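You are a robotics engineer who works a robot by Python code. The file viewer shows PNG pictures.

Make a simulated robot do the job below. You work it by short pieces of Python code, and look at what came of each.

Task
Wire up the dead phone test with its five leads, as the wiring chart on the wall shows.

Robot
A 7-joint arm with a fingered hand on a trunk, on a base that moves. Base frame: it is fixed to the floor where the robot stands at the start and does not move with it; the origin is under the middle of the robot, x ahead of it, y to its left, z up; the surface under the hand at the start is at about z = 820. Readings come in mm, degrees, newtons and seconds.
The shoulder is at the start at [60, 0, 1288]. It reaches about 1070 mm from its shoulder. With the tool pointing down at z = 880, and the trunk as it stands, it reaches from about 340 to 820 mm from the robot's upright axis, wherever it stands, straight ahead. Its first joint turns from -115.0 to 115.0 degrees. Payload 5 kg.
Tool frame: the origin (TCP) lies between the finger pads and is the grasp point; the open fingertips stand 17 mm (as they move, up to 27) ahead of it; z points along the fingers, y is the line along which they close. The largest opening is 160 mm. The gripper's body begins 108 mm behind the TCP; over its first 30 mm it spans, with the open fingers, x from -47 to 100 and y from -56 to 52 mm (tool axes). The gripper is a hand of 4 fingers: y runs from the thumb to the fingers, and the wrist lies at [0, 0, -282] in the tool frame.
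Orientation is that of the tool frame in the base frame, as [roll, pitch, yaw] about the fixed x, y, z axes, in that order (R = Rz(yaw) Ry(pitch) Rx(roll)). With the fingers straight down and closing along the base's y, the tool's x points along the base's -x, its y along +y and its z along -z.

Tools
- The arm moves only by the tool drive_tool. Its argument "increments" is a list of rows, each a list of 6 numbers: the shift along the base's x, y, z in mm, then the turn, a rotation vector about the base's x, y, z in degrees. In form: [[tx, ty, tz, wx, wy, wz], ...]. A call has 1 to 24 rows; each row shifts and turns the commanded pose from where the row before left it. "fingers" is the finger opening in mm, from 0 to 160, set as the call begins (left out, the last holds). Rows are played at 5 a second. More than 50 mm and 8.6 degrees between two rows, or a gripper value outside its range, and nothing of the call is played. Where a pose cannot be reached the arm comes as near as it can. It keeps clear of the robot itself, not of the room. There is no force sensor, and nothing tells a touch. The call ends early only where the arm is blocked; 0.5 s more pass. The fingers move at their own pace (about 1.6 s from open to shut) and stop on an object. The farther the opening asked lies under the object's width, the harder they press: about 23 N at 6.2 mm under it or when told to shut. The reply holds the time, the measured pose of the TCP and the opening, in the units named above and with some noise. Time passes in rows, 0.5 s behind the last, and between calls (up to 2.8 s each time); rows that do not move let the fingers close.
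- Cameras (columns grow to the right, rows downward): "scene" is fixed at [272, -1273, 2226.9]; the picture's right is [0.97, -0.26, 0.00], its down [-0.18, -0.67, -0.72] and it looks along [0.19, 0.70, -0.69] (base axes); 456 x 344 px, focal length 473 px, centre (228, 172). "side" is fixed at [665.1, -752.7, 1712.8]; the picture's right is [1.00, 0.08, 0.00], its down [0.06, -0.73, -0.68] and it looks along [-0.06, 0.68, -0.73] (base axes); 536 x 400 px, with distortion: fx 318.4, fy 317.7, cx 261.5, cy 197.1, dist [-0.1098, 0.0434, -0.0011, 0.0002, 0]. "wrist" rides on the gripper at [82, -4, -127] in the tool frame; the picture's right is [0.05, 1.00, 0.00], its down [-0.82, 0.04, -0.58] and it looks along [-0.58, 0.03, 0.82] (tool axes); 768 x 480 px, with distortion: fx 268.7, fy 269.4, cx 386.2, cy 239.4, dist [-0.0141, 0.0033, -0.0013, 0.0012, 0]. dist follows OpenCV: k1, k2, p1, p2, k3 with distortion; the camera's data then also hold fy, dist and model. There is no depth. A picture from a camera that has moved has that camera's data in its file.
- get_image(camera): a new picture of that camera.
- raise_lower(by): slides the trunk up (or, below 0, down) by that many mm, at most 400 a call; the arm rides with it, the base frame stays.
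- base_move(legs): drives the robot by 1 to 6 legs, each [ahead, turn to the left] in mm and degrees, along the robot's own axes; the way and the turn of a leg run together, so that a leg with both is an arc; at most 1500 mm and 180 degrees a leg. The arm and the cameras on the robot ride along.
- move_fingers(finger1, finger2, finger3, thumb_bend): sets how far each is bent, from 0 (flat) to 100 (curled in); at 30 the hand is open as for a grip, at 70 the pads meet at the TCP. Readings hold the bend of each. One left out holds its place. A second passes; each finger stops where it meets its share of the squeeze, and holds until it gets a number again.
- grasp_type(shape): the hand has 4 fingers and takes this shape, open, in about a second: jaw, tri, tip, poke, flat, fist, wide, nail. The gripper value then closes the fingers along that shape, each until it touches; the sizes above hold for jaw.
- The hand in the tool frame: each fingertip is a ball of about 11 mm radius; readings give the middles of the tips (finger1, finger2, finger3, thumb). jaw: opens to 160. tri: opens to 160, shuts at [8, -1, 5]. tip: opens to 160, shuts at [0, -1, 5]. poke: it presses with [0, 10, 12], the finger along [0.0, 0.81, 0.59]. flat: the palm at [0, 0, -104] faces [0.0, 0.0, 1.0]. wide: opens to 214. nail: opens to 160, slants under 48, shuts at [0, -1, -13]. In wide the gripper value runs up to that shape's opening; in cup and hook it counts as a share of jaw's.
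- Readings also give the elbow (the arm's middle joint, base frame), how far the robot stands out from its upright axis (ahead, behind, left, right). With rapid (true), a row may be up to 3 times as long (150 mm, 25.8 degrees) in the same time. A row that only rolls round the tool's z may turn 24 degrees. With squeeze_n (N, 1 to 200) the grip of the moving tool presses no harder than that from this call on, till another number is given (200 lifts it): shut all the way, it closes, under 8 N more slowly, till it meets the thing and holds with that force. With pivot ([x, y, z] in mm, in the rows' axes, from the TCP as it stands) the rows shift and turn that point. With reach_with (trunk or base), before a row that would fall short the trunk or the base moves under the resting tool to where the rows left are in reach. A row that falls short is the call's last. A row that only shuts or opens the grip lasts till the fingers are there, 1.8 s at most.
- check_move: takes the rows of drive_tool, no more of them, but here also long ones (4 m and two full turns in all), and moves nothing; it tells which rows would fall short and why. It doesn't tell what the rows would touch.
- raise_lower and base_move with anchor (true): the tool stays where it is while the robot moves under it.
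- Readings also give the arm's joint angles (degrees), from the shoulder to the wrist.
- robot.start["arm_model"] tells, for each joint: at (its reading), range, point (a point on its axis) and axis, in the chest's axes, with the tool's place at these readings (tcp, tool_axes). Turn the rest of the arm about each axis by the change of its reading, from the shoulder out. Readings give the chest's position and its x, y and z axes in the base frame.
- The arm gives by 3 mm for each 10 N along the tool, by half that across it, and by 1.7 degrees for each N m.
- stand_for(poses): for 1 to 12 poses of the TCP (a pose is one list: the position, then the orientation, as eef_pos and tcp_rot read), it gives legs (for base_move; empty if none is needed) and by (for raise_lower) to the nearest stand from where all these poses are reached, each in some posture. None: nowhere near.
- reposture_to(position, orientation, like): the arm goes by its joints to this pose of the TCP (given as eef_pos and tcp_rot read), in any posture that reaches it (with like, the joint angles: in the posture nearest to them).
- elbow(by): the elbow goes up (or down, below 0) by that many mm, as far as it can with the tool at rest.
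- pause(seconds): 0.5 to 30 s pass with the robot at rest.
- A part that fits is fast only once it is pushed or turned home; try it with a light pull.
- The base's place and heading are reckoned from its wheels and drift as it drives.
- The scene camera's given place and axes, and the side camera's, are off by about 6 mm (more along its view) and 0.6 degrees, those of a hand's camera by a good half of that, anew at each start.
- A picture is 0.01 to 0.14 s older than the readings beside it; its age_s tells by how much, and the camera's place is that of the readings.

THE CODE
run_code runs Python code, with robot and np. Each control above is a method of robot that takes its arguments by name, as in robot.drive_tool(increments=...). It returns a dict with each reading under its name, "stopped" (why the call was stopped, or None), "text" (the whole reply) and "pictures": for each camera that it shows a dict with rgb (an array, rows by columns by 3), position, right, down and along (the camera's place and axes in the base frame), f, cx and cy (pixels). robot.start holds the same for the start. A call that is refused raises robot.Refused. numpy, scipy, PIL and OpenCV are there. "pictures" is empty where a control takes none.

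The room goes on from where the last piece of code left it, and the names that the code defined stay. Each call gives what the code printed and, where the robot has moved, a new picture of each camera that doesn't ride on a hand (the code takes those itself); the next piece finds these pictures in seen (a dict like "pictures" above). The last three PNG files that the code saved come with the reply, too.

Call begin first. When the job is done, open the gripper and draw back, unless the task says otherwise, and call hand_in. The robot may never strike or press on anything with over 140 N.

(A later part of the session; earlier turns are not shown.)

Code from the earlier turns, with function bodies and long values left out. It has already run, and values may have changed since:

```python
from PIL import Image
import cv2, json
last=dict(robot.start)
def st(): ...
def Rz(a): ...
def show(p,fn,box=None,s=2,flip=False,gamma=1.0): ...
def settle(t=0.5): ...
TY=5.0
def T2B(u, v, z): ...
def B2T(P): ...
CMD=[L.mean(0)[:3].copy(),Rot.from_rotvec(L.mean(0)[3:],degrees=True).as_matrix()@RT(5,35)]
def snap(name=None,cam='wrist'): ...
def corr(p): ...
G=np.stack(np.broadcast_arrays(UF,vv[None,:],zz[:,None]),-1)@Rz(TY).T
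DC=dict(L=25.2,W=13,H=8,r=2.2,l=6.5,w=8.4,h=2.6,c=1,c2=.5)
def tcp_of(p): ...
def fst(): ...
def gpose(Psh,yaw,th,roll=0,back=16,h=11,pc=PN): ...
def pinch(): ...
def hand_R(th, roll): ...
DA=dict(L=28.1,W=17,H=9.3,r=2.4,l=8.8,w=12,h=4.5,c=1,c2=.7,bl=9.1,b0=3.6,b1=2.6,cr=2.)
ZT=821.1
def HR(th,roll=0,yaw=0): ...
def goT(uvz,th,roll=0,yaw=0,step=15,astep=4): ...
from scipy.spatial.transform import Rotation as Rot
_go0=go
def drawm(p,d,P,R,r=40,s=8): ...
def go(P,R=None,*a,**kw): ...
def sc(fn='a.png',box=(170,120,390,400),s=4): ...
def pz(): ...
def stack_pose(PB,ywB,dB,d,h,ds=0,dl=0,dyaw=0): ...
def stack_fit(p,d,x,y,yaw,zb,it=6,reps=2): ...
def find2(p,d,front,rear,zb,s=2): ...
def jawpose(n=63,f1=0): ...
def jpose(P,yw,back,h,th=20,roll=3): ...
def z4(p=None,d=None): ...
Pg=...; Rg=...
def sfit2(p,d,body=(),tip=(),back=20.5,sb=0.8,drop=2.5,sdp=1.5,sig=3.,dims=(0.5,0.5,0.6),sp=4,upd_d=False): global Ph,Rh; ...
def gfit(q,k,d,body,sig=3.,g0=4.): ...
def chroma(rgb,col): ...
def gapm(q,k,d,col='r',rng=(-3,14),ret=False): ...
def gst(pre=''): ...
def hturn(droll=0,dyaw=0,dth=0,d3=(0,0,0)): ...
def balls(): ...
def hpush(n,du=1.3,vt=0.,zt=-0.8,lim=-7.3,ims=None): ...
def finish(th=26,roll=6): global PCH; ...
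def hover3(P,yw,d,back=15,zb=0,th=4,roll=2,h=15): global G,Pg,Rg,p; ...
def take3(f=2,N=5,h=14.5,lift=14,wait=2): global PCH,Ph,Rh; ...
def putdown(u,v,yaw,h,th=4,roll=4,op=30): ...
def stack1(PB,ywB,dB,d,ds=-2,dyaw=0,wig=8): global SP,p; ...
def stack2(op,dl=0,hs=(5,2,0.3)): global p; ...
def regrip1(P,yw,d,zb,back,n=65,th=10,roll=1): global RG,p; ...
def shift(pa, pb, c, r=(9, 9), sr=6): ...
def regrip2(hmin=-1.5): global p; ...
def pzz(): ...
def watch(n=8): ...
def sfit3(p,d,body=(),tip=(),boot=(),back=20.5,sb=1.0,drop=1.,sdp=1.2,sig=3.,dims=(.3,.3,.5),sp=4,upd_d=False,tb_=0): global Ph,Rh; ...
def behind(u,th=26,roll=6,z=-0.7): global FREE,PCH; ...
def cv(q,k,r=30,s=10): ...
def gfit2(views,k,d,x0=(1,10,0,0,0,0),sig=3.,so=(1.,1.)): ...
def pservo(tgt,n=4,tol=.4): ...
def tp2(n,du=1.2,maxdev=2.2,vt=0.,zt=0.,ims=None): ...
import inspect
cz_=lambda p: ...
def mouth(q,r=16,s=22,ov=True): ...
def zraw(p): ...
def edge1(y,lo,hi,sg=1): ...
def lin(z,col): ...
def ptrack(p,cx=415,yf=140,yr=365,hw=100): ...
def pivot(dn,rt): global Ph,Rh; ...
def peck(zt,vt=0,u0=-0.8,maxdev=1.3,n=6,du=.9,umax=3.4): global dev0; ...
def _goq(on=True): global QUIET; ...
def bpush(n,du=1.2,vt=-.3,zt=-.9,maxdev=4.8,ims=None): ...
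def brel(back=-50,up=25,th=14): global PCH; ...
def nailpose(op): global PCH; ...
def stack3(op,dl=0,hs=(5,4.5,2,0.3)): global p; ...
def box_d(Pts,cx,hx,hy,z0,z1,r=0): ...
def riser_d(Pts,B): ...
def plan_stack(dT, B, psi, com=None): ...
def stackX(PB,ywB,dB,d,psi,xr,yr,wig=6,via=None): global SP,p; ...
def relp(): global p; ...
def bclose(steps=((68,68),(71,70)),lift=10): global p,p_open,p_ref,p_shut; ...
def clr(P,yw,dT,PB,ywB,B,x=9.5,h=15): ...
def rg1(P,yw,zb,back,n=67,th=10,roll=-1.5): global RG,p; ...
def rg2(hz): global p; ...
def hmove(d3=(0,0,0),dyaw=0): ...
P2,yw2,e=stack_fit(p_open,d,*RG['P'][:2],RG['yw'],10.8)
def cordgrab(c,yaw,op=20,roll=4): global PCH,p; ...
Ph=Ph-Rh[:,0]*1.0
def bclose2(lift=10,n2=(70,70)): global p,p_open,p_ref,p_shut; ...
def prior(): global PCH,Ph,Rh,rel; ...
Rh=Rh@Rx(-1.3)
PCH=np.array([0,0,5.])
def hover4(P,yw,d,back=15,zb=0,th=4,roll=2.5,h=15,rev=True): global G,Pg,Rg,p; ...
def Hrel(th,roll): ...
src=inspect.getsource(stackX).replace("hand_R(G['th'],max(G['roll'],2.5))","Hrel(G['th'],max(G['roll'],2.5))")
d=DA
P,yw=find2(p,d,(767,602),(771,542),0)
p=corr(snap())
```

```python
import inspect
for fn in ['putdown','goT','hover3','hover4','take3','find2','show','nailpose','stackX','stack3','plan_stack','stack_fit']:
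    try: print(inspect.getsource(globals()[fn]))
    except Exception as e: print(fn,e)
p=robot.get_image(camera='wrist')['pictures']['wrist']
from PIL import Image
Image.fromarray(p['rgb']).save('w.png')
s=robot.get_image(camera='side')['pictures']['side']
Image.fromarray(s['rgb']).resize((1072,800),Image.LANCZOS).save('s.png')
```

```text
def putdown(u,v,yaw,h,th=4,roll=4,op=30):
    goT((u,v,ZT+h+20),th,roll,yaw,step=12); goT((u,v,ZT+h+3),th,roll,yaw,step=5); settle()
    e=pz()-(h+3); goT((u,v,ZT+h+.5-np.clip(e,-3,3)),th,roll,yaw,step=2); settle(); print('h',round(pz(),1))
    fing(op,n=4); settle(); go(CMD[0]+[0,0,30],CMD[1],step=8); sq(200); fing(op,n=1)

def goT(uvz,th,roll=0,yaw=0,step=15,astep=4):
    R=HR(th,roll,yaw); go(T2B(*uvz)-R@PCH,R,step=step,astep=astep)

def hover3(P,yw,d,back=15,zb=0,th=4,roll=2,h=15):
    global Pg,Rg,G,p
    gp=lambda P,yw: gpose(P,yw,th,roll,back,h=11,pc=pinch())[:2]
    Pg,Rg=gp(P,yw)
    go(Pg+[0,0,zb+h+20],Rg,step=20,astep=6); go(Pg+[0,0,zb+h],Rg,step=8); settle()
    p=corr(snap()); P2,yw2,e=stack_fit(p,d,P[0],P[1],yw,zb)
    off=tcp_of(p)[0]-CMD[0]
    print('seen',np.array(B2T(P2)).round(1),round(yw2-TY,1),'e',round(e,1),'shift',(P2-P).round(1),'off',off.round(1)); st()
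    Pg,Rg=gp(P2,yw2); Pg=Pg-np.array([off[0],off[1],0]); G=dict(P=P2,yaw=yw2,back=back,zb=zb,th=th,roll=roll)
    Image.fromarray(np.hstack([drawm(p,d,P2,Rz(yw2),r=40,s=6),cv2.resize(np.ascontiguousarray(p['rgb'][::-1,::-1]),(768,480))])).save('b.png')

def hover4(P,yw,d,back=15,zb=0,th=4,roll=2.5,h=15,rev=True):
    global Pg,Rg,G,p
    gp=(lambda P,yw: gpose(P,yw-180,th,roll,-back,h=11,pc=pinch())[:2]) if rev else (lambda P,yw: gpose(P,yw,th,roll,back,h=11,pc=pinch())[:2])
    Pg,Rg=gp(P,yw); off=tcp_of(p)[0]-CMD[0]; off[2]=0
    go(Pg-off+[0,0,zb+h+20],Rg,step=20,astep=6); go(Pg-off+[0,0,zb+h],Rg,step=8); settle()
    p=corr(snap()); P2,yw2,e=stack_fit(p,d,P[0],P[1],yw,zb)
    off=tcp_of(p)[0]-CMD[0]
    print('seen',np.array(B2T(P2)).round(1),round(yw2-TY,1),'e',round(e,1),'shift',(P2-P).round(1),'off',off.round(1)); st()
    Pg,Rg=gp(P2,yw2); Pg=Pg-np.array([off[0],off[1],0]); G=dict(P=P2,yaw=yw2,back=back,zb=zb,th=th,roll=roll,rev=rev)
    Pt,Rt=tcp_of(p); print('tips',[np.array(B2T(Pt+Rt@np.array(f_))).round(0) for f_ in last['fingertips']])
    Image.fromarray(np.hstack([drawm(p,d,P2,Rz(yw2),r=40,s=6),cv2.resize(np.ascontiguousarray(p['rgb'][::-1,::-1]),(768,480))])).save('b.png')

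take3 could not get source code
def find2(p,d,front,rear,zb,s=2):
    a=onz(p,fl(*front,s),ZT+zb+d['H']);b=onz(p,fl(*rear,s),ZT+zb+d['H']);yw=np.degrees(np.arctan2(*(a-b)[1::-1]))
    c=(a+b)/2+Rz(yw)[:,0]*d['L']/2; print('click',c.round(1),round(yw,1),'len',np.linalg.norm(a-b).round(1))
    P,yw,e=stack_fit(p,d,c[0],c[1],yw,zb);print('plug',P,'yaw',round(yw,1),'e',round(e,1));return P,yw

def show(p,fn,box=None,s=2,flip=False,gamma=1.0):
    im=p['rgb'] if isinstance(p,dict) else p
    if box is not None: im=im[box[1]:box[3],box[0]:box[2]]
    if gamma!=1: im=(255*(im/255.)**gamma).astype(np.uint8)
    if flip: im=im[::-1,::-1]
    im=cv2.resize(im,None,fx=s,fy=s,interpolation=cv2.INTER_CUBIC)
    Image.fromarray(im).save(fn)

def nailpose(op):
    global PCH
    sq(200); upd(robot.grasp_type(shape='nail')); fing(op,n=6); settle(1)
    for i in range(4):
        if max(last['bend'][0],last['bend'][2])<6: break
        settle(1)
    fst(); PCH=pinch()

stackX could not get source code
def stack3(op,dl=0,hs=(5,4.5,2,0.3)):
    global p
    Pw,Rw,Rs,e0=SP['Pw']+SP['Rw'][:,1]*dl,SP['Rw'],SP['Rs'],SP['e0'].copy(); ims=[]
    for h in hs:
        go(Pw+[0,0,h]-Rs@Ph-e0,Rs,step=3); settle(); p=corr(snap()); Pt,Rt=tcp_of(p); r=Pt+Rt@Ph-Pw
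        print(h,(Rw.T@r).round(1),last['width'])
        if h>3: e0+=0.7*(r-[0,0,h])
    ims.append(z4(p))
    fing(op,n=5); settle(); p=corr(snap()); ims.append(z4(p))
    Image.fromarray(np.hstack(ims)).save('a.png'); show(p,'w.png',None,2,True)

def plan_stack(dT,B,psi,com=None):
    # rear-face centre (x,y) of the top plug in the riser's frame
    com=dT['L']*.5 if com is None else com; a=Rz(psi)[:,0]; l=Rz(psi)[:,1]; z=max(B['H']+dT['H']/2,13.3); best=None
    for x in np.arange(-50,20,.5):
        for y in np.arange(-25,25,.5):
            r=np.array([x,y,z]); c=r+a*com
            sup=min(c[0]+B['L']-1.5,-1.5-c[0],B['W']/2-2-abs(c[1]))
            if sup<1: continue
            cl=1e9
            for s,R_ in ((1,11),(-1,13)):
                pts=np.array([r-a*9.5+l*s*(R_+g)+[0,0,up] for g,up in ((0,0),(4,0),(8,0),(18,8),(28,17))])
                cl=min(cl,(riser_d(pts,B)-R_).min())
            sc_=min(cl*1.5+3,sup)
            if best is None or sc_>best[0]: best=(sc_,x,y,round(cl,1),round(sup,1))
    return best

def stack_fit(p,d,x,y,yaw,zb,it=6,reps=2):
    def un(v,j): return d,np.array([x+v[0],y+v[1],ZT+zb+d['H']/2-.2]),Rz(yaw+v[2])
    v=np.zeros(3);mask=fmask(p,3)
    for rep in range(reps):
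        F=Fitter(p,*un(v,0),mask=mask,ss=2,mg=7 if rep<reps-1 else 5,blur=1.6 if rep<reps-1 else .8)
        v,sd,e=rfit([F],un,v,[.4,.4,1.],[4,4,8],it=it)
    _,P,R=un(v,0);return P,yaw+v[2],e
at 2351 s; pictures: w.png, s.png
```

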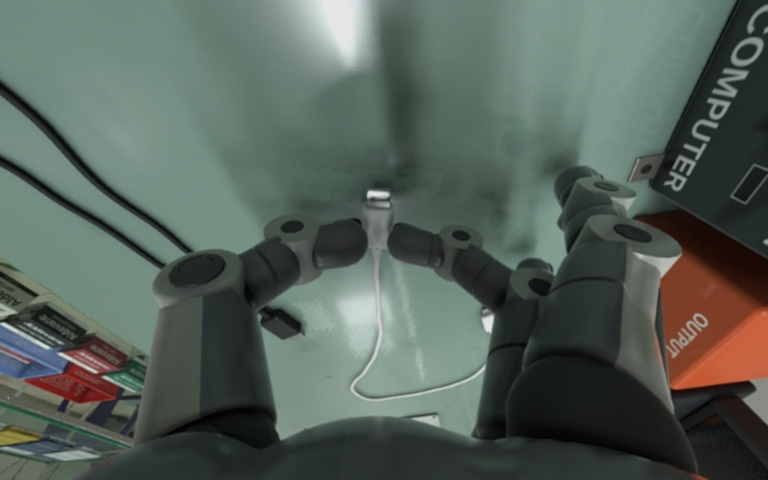

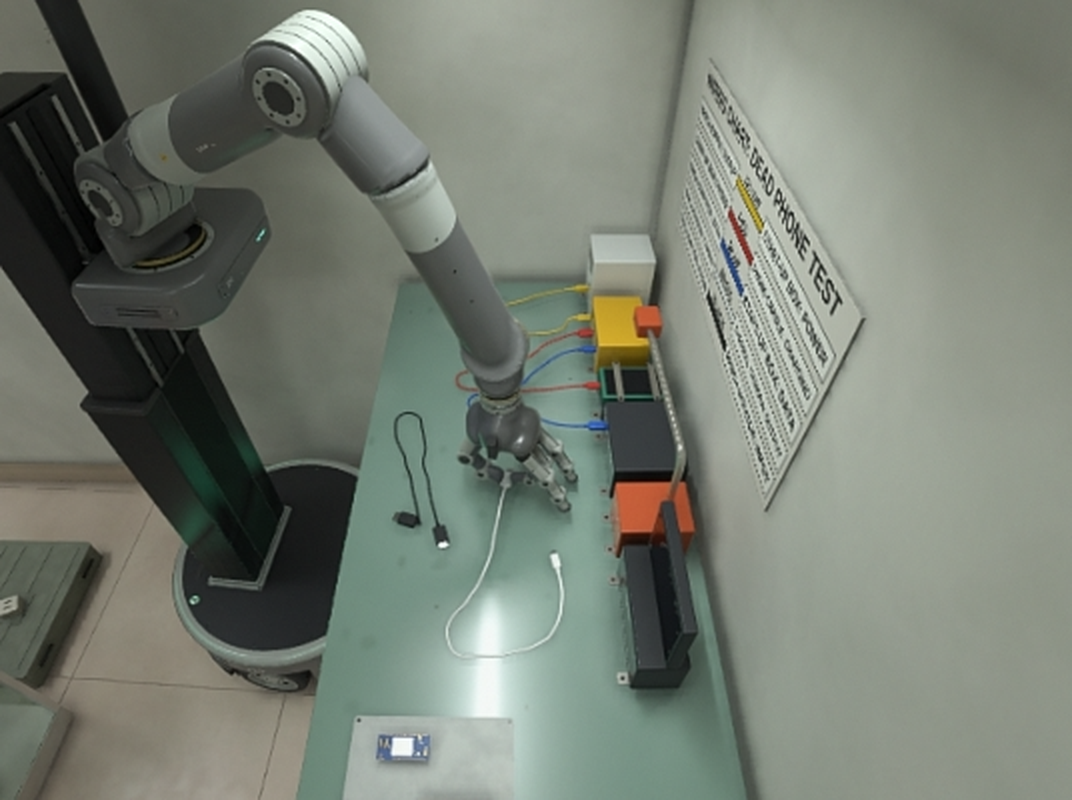

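```python
bad=[]
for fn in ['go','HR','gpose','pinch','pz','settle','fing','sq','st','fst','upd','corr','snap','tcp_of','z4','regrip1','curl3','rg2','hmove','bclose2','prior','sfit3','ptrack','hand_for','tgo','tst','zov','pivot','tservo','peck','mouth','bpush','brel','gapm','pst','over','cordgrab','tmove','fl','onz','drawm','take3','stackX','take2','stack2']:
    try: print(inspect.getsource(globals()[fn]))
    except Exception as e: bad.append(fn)
print(bad)
```

```text
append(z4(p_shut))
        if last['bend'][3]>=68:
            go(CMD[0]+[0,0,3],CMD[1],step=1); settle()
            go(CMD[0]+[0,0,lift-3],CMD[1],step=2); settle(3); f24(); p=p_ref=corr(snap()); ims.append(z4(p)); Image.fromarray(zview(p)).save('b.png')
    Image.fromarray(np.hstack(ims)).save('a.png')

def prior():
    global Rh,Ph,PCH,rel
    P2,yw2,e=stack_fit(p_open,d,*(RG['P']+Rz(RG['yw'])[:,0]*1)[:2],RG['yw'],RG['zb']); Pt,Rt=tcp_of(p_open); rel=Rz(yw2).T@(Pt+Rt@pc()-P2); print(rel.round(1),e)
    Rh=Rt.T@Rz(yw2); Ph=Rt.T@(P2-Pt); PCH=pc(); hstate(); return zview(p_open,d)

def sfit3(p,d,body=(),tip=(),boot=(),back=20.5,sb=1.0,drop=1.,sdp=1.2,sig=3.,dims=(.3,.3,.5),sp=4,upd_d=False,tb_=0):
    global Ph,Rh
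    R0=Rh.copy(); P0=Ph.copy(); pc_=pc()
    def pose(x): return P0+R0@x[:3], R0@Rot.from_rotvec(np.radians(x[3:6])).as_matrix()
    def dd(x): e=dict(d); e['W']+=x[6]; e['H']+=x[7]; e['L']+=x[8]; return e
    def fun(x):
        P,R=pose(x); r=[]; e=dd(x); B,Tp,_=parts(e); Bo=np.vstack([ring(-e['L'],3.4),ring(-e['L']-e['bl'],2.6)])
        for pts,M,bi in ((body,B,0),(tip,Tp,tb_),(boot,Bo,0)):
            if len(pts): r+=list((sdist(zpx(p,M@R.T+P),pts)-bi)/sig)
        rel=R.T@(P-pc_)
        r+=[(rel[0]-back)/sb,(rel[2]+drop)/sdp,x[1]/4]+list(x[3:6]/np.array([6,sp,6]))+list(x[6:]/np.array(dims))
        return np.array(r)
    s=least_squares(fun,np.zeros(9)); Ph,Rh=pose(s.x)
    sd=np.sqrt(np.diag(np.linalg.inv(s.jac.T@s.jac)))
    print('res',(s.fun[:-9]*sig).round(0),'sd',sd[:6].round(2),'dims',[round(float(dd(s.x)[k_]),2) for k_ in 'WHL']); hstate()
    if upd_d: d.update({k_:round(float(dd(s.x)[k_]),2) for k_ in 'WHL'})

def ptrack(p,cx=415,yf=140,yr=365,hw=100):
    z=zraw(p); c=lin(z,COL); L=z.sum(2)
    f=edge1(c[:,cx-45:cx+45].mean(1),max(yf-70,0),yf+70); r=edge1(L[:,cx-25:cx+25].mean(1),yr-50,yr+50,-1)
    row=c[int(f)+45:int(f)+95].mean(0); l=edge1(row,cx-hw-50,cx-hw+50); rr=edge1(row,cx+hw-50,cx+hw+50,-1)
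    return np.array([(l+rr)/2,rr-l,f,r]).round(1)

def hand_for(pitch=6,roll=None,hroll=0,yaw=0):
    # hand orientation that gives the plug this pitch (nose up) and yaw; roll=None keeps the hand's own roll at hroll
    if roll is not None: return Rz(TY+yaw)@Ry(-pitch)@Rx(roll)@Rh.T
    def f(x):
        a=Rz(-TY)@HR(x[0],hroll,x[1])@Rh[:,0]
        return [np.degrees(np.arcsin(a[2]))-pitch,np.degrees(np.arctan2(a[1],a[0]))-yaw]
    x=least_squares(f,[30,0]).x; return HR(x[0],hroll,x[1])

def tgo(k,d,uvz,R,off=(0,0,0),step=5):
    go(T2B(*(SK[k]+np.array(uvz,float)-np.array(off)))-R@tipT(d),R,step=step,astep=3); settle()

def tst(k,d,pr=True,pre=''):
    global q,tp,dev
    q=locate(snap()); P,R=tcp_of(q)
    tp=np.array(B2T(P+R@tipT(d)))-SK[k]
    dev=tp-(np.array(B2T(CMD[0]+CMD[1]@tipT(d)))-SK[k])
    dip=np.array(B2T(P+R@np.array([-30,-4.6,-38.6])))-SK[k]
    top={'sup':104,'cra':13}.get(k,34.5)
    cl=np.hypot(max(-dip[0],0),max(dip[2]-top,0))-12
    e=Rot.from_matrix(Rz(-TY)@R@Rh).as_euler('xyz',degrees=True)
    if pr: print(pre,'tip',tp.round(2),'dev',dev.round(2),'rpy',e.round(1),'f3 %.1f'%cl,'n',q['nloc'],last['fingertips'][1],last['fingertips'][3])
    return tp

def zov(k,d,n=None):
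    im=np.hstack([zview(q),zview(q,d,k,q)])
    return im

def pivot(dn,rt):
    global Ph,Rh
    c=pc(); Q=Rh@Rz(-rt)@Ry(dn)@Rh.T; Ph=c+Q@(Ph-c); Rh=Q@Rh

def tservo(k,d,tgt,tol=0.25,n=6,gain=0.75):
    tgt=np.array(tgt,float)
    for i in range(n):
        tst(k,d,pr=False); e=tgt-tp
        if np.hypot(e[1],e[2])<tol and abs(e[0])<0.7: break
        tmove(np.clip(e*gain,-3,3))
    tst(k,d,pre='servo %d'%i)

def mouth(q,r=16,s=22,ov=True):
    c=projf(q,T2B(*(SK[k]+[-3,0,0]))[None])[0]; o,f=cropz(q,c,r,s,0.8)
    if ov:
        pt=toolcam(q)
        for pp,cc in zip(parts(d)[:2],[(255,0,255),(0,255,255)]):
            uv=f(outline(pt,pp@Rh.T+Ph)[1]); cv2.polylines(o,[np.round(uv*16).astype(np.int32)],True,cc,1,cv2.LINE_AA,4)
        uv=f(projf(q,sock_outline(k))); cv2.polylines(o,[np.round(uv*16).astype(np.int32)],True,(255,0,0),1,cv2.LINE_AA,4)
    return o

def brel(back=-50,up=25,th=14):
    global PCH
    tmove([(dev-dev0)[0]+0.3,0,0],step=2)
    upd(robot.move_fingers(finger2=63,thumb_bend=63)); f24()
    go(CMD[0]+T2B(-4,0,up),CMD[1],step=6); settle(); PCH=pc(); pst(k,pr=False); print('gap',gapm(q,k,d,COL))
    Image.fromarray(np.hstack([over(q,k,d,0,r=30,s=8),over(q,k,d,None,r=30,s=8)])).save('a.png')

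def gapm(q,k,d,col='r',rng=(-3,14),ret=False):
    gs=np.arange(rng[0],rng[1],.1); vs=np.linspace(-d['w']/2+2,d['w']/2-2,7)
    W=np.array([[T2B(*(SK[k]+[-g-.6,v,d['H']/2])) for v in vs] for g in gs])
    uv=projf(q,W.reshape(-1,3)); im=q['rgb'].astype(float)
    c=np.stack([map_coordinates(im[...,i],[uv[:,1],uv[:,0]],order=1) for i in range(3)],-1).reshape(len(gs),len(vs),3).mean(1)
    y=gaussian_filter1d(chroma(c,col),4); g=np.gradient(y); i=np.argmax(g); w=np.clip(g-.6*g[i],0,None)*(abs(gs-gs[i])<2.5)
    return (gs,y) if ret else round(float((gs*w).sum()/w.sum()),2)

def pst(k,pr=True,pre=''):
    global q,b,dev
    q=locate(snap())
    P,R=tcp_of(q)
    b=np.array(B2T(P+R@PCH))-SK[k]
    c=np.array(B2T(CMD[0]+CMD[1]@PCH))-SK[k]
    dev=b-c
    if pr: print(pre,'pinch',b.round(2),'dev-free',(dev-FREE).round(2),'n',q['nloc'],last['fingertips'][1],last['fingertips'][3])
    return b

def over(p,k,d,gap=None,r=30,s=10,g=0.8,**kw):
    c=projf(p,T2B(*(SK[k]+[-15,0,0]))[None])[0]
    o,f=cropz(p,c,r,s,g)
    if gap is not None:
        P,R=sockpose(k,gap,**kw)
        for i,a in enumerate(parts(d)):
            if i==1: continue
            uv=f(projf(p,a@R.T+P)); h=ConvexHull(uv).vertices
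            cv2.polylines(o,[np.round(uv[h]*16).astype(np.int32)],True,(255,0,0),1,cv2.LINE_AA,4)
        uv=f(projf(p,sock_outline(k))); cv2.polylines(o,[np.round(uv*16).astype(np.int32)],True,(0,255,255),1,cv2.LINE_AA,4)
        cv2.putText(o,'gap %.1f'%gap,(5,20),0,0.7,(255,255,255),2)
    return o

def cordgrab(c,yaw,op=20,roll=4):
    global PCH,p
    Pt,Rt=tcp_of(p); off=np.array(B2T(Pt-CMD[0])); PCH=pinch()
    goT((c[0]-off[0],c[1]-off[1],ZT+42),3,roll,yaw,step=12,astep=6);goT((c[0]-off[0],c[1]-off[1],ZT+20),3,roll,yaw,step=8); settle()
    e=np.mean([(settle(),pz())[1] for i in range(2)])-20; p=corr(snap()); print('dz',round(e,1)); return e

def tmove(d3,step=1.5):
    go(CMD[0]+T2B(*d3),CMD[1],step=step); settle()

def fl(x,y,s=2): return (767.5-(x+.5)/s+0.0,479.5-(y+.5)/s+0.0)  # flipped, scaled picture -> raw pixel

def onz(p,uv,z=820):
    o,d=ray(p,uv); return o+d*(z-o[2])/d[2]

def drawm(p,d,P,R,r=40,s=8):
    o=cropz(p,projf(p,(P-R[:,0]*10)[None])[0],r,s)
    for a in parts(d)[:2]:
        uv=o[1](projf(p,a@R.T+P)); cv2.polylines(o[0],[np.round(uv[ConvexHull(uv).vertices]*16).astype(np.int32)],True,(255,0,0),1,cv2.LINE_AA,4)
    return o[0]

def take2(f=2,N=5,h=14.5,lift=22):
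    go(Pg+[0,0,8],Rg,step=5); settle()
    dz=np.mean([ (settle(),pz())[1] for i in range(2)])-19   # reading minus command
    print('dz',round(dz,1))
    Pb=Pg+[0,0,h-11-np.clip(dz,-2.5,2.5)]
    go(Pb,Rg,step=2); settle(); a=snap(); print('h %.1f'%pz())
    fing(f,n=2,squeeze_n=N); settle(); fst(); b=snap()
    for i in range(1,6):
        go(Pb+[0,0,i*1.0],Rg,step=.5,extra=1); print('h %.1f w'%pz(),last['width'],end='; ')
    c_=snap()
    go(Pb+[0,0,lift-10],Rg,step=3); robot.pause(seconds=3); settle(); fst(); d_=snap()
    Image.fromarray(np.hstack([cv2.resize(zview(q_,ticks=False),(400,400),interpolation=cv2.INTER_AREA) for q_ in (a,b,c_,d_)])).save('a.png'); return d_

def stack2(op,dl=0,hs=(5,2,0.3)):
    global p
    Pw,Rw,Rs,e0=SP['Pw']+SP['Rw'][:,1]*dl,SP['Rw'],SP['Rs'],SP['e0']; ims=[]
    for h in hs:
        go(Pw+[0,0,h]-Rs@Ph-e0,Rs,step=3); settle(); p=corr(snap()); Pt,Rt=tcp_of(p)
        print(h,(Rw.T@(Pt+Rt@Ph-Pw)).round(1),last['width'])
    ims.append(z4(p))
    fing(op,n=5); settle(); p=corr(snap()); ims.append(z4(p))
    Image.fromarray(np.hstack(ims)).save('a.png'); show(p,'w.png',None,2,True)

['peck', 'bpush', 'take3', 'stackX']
at 2351 s; pictures: none, as the robot has not moved
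```

```python
print(G); st()
putdown(572,-195,-104,14.5,roll=2.5)
p=corr(snap()); show(p,'w.png',None,2,True); st()
```

```text
{'P': array([ 622.11, -310.9 ,  825.2 ]), 'yaw': np.float64(109.6756584991729), 'back': 14, 'zb': 0, 'th': 4, 'roll': 2.5, 'rev': True}
t 2350.7 pos [592.9, -143.5, 842.5] rot [176.7, 3.7, 81.2] w 8.4 J [17.6, 56.4, 5.2, 100.9, -28.6, 23.8, 8.9] elb [388.3, -101.4, 1468.4] chest [-0.4, -0.8, 1287.3]
h 16.4
t 2358.8 pos [591.9, -144.3, 854.2] rot [177.2, 3.7, 81.2] w 31.0 J [18.0, 55.1, 5.8, 101.1, -28.4, 25.7, 7.5] elb [384.3, -102.8, 1475.6] chest [-0.4, -0.7, 1287.3]
at 2359 s; pictures: scene, side, w.png
```

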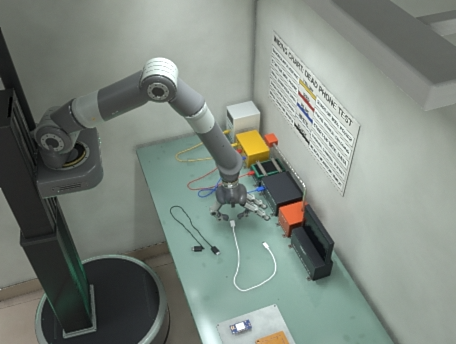

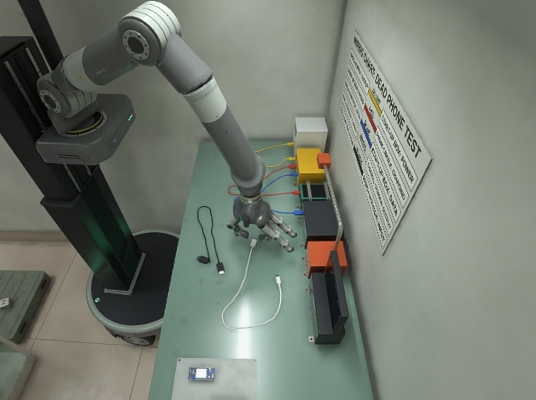

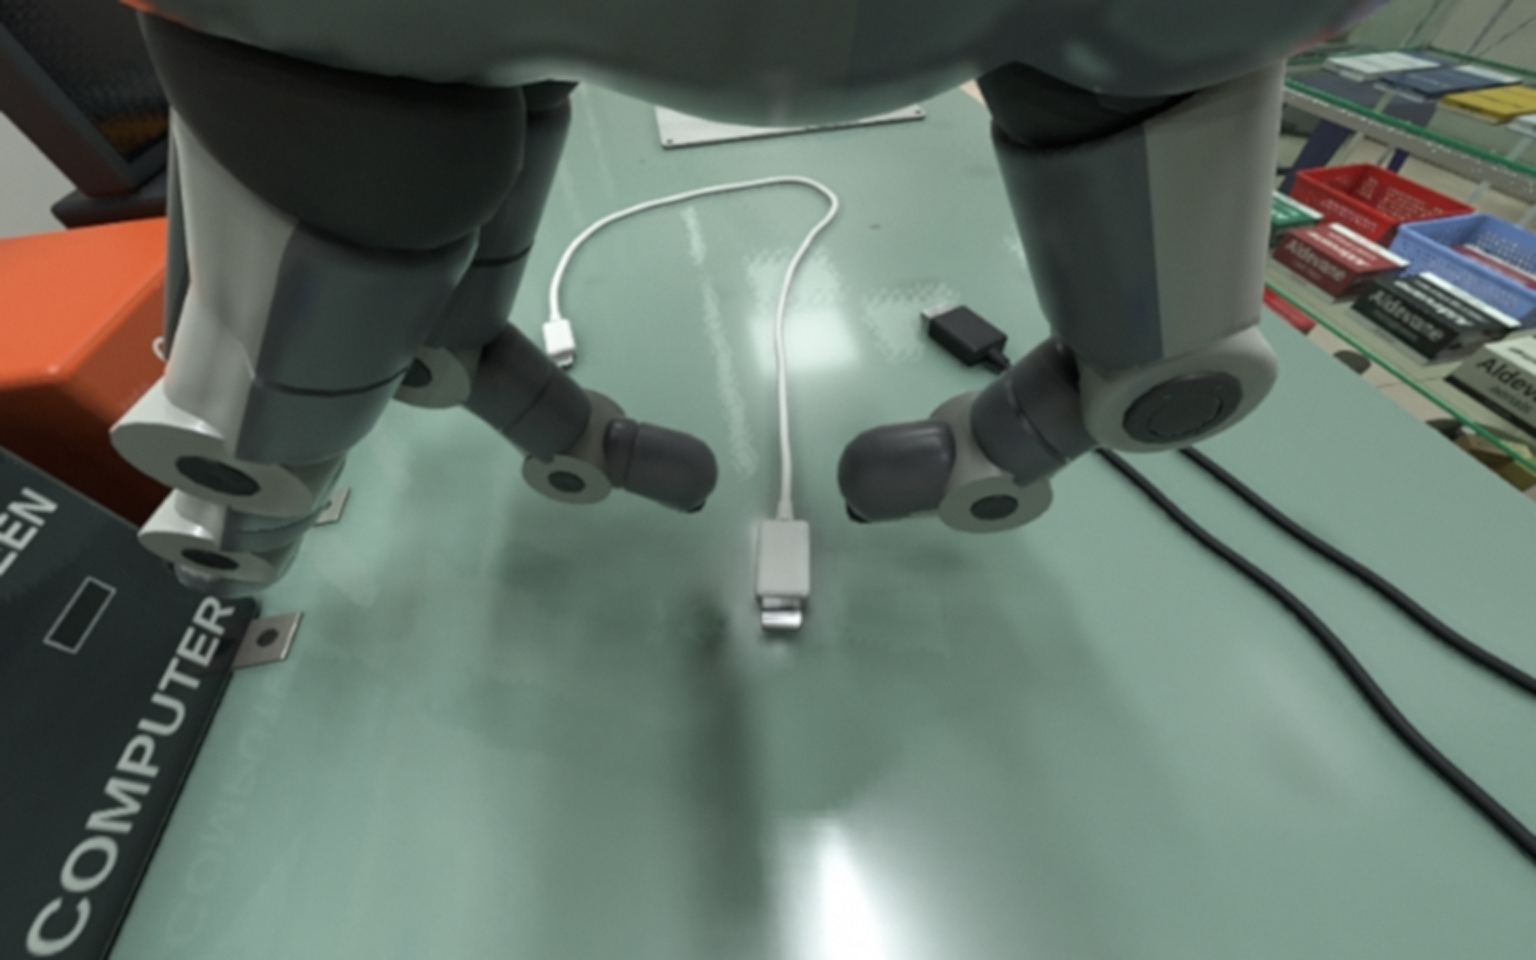

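```python
PA_,ywA_=find2(p,DA,(782,597),(783,520),0)
PC_,ywC_=find2(p,DC,(562,350),(555,320),0)
print(np.array(B2T(PA_)).round(1),ywA_-TY,np.array(B2T(PC_)).round(1),ywC_-TY)
Image.fromarray(np.hstack([drawm(p,DA,PA_,Rz(ywA_),r=40,s=6),drawm(p,DC,PC_,Rz(ywC_),r=40,s=6)])).save('a.png')
```

```text
click [ 592.8 -128.2  829.7] 82.2 len 27.5
plug [ 592.9  -128.97  825.2 ] yaw 81.4 e 3.3
click [ 675.7 -261.2  828.7] 105.2 len 25.1
plug [ 677.2  -262.78  824.7 ] yaw 103.5 e 4.4
[ 579.4 -180.2  825.2] 76.43804117254706 [ 651.7 -320.8  824.7] 98.50374565284
at 2359 s; pictures: a.png
```

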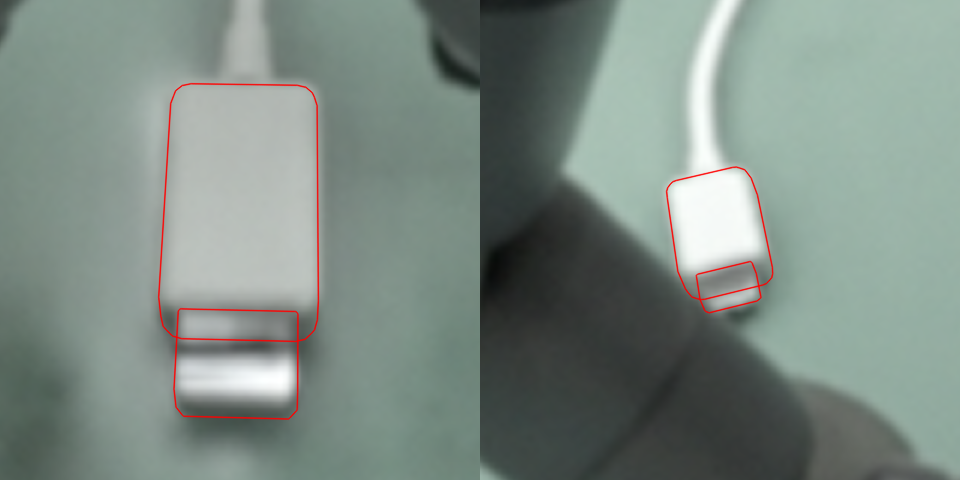

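```python
d=DC; COL='w'
goT((575,-230,890),4,2.5,-130,astep=7); goT((590,-290,890),4,2.5,-200,astep=7); goT((620,-330,885),4,2.5,-261,astep=7); st()
nailpose(21)
hover3(PC_,ywC_,DC,12.5,0,roll=2.5)
```

```text
t 2364.7 pos [647.0, -272.8, 873.3] rot [177.1, 4.1, -76.2] w 31.0 J [12.2, 68.5, -23.2, 70.1, 13.3, 61.1, 107.2] elb [421.3, -94.9, 1395.6] chest [1.3, -0.1, 1287.1]
  z [647.0, -272.8, 873.4] w 20.5 [1.0, 71.0, 2.0, 55.0] [[29.7, 124.9, -15.3], [0.3, 20.7, -11.5], [-30.2, 121.8, -12.8], [-0.4, -22.9, -14.4]]
seen [ 649.7 -319.1  824.7] 99.0 e 5.2 shift [-2.1  1.5  0. ] off [ 0.8 -0.9  0.9]
t 2373.6 pos [682.7, -275.2, 835.0] rot [177.5, 3.7, -76.5] w 20.6 J [13.0, 77.1, -23.4, 57.4, 12.8, 64.8, 109.8] elb [430.9, -101.6, 1339.6] chest [1.4, -0.1, 1287.1]
at 2374 s; pictures: scene, side, b.png
```

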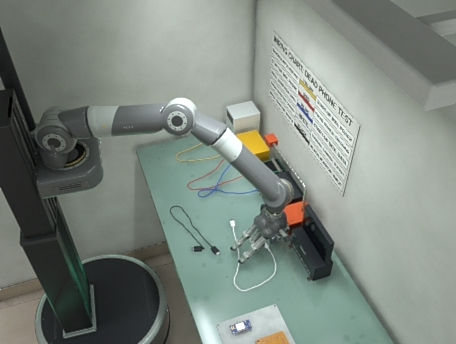

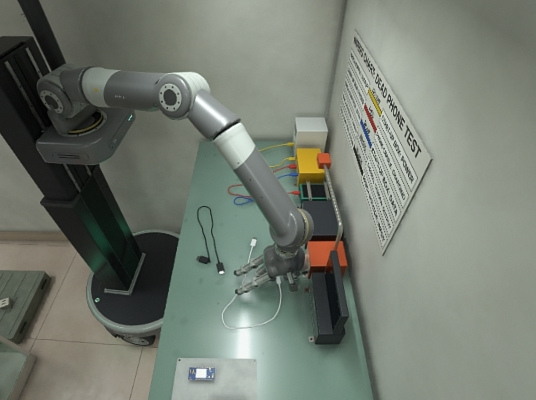

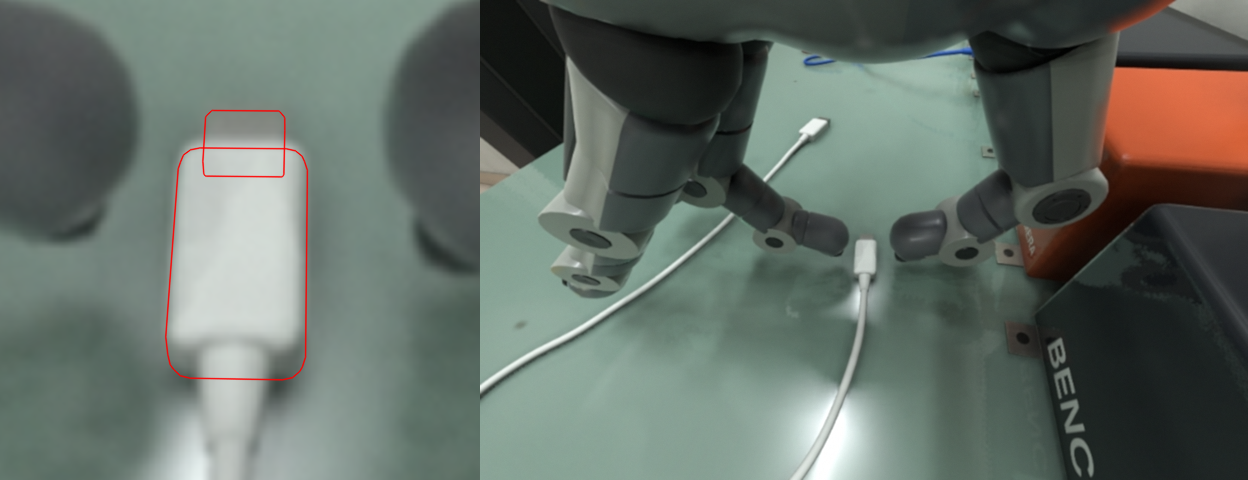

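```python
take3(0,5,14); 
print([ (j['range']) for j in robot.start['arm_model']['joints']] if 'joints' in robot.start['arm_model'] else robot.start['arm_model'])
def rows_to(P,R):
    return list(np.array(P)-CMD[0])+list(np.degrees(Rot.from_matrix(R@CMD[1].T).as_rotvec()))
for yaw in (-284,-275,-268):
    R=HR(4,2.5,yaw); r=robot.check_move(increments=[rows_to(T2B(575,-198,ZT+24)-R@PCH,R)]); print(yaw,r['text'][:400])
```

```text
dz 1.4 h 13.0
w 6.4 [12.0, 74.0, 12.0, 59.0]
w 5.1
  z [679.5, -271.3, 836.0] w 5.1 [23.0, 74.0, 22.0, 59.0] [[30.3, 100.5, 1.9], [-0.6, 11.5, -11.7], [-30.0, 99.6, 1.7], [-0.7, -17.1, -14.4]]
{'at': [83.8, 12.5, 45.39, 106.96, -31.23, 76.1, -146.17], 'range': [[-112.0, 112.0], [-18.0, 155.0], [-147.0, 147.0], [2.0, 147.0], [-164.0, 164.0], [-164.0, 164.0], [-172.0, 172.0]], 'point': [[60.0, 0.0, -99.9], [60.0, 0.0, 0.1], [62.7, -24.9, 113.4], [99.9, -107.1, 371.8], [203.0, -187.1, 352.8], [401.1, -324.9, 237.8], [401.1, -325.0, 167.8]], 'axis': [[0.0, 0.0, -1.0], [0.9942, 0.108, 0.0], [0.0234, -0.2152, 0.9763], [0.6231, 0.7668, 0.1541], [0.741, -0.5157, -0.4301], [0.7196, 0.4814, -0.5004], [-0.0001, -0.0005, -1.0]], 'slides': [False, False, False, False, False, False, False], 'tcp': [401.1, -325.1, -43.9], 'tool_axes': [[-1.0, 0.0006, 0.0001], [0.0006, 1.0, -0.0005], [-0.0001, -0.0005, -1.0]]}
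-284 every row is in reach
fingertips at the last pose, as now bent (base frame): [[487.0, -160.0, 835.0], [579.0, -145.0, 847.0], [496.0, -101.0, 839.0], [608.0, -150.0, 847.0]]
-275 every row is in reach
fingertips at the last pose, as now bent (base frame): [[490.0, -177.0, 835.0], [579.0, -147.0, 847.0], [490.0, -117.0, 839.0], [608.0, -147.0, 847.0]]
-268 every row is in reach
fingertips at the last pose, as now bent (base frame): [[495.0, -189.0, 835.0], [579.0, -149.0, 847.0], [487.0, -130.0, 839.0], [608.0, -145.0, 847.0]]
at 2384 s; pictures: scene, side, a.png
```

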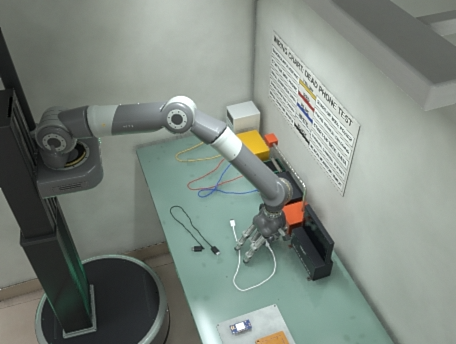

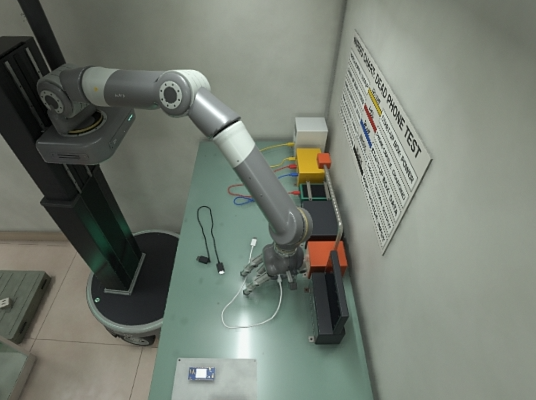

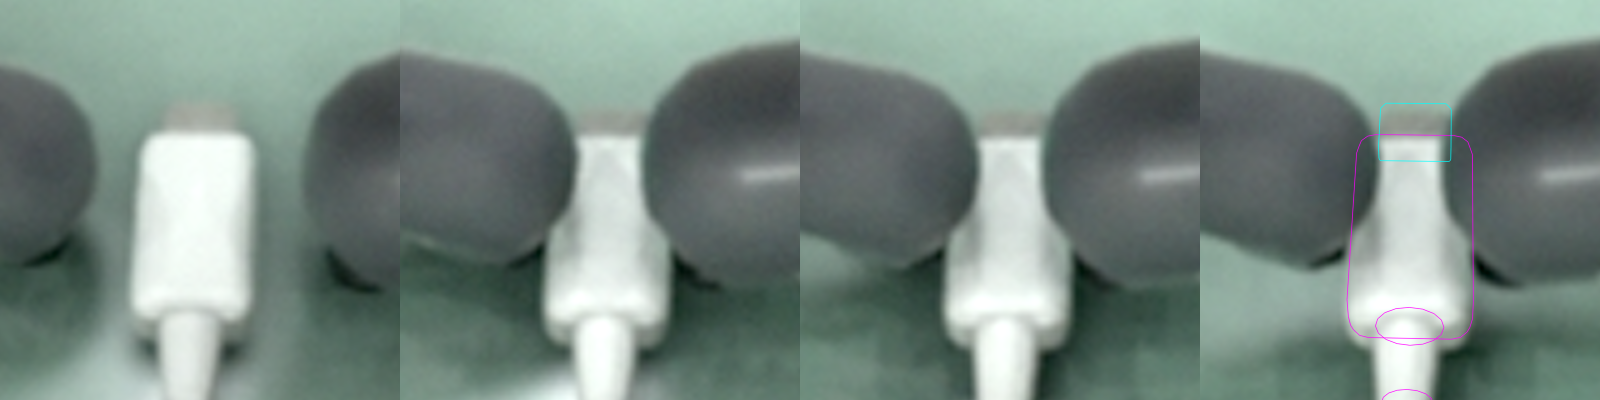

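```python
Ph-=Rh[:,0]*0.5
goT((648,-331,862),4,2.5,-261,step=6); goT((610,-290,864),4,2.5,-272,step=10,astep=3); goT((578,-240,862),4,2.5,-283,step=10,astep=3); settle(); st(); fst()
p=corr(snap()); P2,yw2,e=stack_fit(p,DA,PA_[0],PA_[1],ywA_,0); print(np.array(B2T(P2)).round(1),yw2-TY,e,P2-PA_)
show(p,'w.png',None,2,True)
Image.fromarray(np.hstack([drawm(p,DA,P2,Rz(yw2),r=40,s=5),z4(p,d)])).save('a.png')
print(plan_stack(DC,DA,0))
import dis,io
```

```text
Traceback (most recent call last):
  File "code388", line 2, in <module>
    goT((648,-331,862),4,2.5,-261,step=6); goT((610,-290,864),4,2.5,-272,step=10,astep=3); goT((578,-240,862),4,2.5,-283,step=10,astep=3); settle(); st(); fst()
    ~~~^^^^^^^^^^^^^^^^^^^^^^^^^^^^^^^^^^
  File "code113", line 4, in goT
    R=HR(th,roll,yaw); go(T2B(*uvz)-R@PCH,R,step=step,astep=astep)
                       ~~^^^^^^^^^^^^^^^^^^^^^^^^^^^^^^^^^^^^^^^^^
  File "code156", line 7, in go
    r=_go1(P,R,*a,**kw)
  File "code129", line 6, in go
    return _go0(P,R,*a,**kw)
TypeError: rows_to() takes 2 positional arguments but 6 were given
at 2384 s; pictures: none, as the robot has not moved
```

```python
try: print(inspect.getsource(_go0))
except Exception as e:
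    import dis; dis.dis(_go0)
import linecache,gc,types
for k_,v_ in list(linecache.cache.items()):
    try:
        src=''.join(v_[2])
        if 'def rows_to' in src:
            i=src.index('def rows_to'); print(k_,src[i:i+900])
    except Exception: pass
print([f.__code__.co_filename for f in gc.get_objects() if isinstance(f,types.FunctionType) and f.__name__=='rows_to'])
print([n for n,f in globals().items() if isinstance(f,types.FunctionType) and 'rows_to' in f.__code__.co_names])
```

```text
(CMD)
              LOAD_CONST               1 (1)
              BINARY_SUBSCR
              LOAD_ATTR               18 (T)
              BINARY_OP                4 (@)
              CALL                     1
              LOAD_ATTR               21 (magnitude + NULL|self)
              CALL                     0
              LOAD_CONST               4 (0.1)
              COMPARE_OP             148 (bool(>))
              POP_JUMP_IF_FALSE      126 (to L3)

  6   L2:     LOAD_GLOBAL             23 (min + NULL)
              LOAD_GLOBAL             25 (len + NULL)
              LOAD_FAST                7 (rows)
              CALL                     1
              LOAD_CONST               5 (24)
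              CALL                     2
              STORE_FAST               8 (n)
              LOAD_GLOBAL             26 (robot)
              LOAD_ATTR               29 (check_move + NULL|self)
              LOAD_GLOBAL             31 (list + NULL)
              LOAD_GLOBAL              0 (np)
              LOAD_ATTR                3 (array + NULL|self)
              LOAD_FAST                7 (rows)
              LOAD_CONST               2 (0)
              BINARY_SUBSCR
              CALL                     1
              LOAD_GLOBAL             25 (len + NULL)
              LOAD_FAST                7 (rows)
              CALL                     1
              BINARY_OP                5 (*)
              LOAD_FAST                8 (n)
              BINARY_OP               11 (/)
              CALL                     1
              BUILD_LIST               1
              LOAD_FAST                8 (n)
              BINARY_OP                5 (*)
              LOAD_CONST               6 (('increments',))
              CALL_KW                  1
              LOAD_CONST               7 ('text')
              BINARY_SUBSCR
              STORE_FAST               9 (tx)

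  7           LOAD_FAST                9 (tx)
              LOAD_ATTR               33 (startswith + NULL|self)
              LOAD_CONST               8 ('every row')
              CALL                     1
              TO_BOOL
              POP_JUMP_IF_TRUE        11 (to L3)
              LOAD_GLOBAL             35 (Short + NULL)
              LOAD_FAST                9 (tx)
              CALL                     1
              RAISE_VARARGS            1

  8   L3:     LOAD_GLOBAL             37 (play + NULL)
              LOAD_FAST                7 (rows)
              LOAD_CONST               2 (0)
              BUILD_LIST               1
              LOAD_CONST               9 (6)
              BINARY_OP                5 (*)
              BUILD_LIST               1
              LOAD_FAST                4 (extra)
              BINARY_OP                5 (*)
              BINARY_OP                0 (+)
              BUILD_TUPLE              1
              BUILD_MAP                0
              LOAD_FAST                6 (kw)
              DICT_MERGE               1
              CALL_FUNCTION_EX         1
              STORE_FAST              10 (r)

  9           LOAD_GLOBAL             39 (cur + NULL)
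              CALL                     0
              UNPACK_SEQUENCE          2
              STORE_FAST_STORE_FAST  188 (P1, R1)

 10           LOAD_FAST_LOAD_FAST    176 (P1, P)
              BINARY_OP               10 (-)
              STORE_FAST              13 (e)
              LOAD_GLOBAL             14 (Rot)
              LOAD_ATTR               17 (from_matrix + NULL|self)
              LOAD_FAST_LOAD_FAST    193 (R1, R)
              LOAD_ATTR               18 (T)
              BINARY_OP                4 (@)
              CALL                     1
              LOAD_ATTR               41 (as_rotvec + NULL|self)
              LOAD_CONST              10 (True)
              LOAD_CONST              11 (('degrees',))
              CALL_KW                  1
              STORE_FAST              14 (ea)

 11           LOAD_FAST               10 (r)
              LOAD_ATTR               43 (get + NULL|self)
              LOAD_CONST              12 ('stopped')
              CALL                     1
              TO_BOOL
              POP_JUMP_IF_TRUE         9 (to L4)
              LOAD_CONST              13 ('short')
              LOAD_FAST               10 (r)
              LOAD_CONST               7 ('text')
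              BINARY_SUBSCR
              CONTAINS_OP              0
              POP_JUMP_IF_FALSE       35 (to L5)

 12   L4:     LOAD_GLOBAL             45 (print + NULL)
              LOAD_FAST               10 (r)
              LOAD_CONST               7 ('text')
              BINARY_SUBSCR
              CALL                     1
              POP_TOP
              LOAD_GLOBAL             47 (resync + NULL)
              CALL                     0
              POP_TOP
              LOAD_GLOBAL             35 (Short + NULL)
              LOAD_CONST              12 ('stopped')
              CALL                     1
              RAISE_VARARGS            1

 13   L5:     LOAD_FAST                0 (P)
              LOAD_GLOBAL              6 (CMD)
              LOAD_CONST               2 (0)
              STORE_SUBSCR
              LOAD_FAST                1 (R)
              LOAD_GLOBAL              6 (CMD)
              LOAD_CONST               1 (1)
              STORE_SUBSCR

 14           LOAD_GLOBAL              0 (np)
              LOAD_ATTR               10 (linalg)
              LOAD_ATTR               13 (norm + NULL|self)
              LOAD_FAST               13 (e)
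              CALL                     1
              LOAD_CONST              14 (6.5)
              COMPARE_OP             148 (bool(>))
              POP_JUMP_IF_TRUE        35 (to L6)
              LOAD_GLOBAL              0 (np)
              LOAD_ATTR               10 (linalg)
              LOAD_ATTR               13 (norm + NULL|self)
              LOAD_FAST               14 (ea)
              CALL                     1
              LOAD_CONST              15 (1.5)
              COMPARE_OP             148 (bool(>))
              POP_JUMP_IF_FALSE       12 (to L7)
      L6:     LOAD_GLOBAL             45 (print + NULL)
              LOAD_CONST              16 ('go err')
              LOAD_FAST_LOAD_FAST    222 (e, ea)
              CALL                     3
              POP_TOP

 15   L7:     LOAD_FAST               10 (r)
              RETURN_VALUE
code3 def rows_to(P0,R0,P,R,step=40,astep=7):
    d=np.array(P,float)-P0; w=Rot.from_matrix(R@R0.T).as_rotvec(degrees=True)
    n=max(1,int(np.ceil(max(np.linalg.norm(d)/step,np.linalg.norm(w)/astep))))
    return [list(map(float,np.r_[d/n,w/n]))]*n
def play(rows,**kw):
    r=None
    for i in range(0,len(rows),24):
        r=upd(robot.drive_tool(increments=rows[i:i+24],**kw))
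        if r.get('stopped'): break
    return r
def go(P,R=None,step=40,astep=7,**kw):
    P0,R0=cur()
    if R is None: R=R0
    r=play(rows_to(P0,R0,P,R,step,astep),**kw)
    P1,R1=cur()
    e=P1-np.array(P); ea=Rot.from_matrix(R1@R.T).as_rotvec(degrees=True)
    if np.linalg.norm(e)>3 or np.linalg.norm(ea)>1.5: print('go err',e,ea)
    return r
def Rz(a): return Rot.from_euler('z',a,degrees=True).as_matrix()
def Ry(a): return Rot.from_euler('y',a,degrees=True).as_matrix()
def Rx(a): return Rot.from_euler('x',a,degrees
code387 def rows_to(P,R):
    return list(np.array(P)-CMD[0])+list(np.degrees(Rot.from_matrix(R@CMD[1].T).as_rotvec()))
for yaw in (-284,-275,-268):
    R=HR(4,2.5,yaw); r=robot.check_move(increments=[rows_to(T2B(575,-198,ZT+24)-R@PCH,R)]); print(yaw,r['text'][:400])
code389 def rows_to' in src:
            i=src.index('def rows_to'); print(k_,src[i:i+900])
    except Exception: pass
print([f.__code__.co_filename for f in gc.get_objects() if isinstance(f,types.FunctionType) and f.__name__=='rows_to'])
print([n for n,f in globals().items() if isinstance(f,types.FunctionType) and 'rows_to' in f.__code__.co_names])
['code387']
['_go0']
at 2384 s; pictures: none, as the robot has not moved
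```

```python
def rows_to(P0,R0,P,R,step=40,astep=7):
    d=np.array(P,float)-P0; w=Rot.from_matrix(R@R0.T).as_rotvec(degrees=True)
    n=max(1,int(np.ceil(max(np.linalg.norm(d)/step,np.linalg.norm(w)/astep))))
    return [list(map(float,np.r_[d/n,w/n]))]*n
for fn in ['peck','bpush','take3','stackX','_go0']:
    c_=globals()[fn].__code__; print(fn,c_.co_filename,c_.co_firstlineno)
import re
def mysrc(name):
    out=[]
    for k_,v_ in list(linecache.cache.items()):
        if not str(k_).startswith('code') or len(v_)<3: continue
        src=''.join(v_[2])
        for m in re.finditer(r'^def %s\(.*\n(?:[ \t]+.*\n?)*'%name,src,re.M): out.append((k_,m.group(0)))
    return out
for fn in ['peck','bpush','take3','stackX']:
    o=mysrc(fn); print([a for a,b_ in o]); print(o[-1][1] if o else None)
```

```text
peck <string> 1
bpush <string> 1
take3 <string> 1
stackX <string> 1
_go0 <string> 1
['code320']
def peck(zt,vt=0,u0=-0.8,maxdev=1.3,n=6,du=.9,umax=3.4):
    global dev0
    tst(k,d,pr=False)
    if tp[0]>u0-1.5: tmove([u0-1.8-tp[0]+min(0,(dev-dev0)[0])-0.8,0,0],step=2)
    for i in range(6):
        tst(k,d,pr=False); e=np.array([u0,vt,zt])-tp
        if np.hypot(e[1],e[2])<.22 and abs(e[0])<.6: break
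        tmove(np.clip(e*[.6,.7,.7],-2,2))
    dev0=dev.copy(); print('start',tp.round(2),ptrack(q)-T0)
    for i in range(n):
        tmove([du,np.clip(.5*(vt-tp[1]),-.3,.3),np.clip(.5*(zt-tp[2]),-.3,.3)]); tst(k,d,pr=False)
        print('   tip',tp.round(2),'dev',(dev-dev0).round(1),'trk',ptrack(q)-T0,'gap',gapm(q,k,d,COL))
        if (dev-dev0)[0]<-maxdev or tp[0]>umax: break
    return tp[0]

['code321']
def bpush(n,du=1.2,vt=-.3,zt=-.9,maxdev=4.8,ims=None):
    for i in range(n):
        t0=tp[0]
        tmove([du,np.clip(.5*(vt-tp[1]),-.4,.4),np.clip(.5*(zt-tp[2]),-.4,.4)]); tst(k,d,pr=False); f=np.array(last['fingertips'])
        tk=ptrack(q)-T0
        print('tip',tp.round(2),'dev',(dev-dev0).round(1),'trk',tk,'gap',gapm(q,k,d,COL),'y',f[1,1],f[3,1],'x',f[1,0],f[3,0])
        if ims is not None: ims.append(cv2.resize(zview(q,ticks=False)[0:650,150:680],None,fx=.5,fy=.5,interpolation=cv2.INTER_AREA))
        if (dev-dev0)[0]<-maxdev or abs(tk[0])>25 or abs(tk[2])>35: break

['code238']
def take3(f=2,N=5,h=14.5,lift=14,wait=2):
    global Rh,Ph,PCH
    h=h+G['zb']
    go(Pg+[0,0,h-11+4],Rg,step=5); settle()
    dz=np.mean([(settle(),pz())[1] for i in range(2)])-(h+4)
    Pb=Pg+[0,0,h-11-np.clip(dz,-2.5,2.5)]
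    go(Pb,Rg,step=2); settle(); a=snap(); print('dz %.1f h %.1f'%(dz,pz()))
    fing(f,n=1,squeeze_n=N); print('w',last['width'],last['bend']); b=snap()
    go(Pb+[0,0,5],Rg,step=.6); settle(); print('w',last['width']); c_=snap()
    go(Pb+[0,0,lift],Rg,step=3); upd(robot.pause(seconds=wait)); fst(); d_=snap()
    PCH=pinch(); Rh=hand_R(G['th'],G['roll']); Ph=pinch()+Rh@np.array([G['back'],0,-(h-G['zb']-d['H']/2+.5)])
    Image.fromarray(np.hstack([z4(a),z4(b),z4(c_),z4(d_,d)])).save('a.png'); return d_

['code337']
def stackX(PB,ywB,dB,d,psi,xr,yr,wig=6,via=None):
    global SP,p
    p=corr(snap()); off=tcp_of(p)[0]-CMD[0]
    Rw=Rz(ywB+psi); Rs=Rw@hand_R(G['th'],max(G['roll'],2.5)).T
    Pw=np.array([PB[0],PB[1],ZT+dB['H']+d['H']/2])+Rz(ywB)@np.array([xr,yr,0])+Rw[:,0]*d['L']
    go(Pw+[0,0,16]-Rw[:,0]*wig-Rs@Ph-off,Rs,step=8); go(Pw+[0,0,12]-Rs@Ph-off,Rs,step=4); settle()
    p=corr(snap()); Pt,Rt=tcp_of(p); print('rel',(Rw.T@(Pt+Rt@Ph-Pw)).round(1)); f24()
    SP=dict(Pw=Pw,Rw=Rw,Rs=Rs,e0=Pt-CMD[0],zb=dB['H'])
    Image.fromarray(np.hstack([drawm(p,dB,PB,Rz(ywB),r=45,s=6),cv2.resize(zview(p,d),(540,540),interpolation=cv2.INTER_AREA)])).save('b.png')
at 2384 s; pictures: none, as the robot has not moved
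```

```python
goT((648,-331,862),4,2.5,-261,step=6); goT((610,-290,864),4,2.5,-272,step=10,astep=3); goT((578,-240,862),4,2.5,-283,step=10,astep=3); settle(); st(); fst()
p=corr(snap()); P2,yw2,e=stack_fit(p,DA,PA_[0],PA_[1],ywA_,0); print(np.array(B2T(P2)).round(1),yw2-TY,e,P2-PA_)
show(p,'w.png',None,2,True)
Image.fromarray(np.hstack([drawm(p,DA,P2,Rz(yw2),r=40,s=5),z4(p,d)])).save('a.png')
print(plan_stack(DC,DA,0)); print(G)
```

```text
t 2388.8 pos [596.9, -189.7, 851.8] rot [177.3, 3.8, -97.7] w 5.1 J [3.6, 62.5, -23.7, 90.3, 27.6, 46.6, 126.5] elb [418.2, -40.7, 1436.0] chest [-0.1, 0.2, 1287.7]
  z [596.9, -189.7, 851.8] w 5.1 [23.0, 74.0, 22.0, 59.0] [[30.3, 100.5, 1.9], [-0.6, 11.5, -11.7], [-30.0, 99.6, 1.7], [-0.7, -17.1, -14.4]]
[ 578.1 -183.7  825.2] 78.3221541227246 4.223262559570845 [-1.02 -3.68  0.  ]
(np.float64(4.243975028908996), np.float64(-34.0), np.float64(-0.5), np.float64(0.8), np.float64(4.7))
{'P': array([ 675.05, -261.25,  824.7 ]), 'yaw': np.float64(104.03217062890755), 'back': 12.5, 'zb': 0, 'th': 4, 'roll': 2.5}
at 2389 s; pictures: scene, side, w.png, a.png
```

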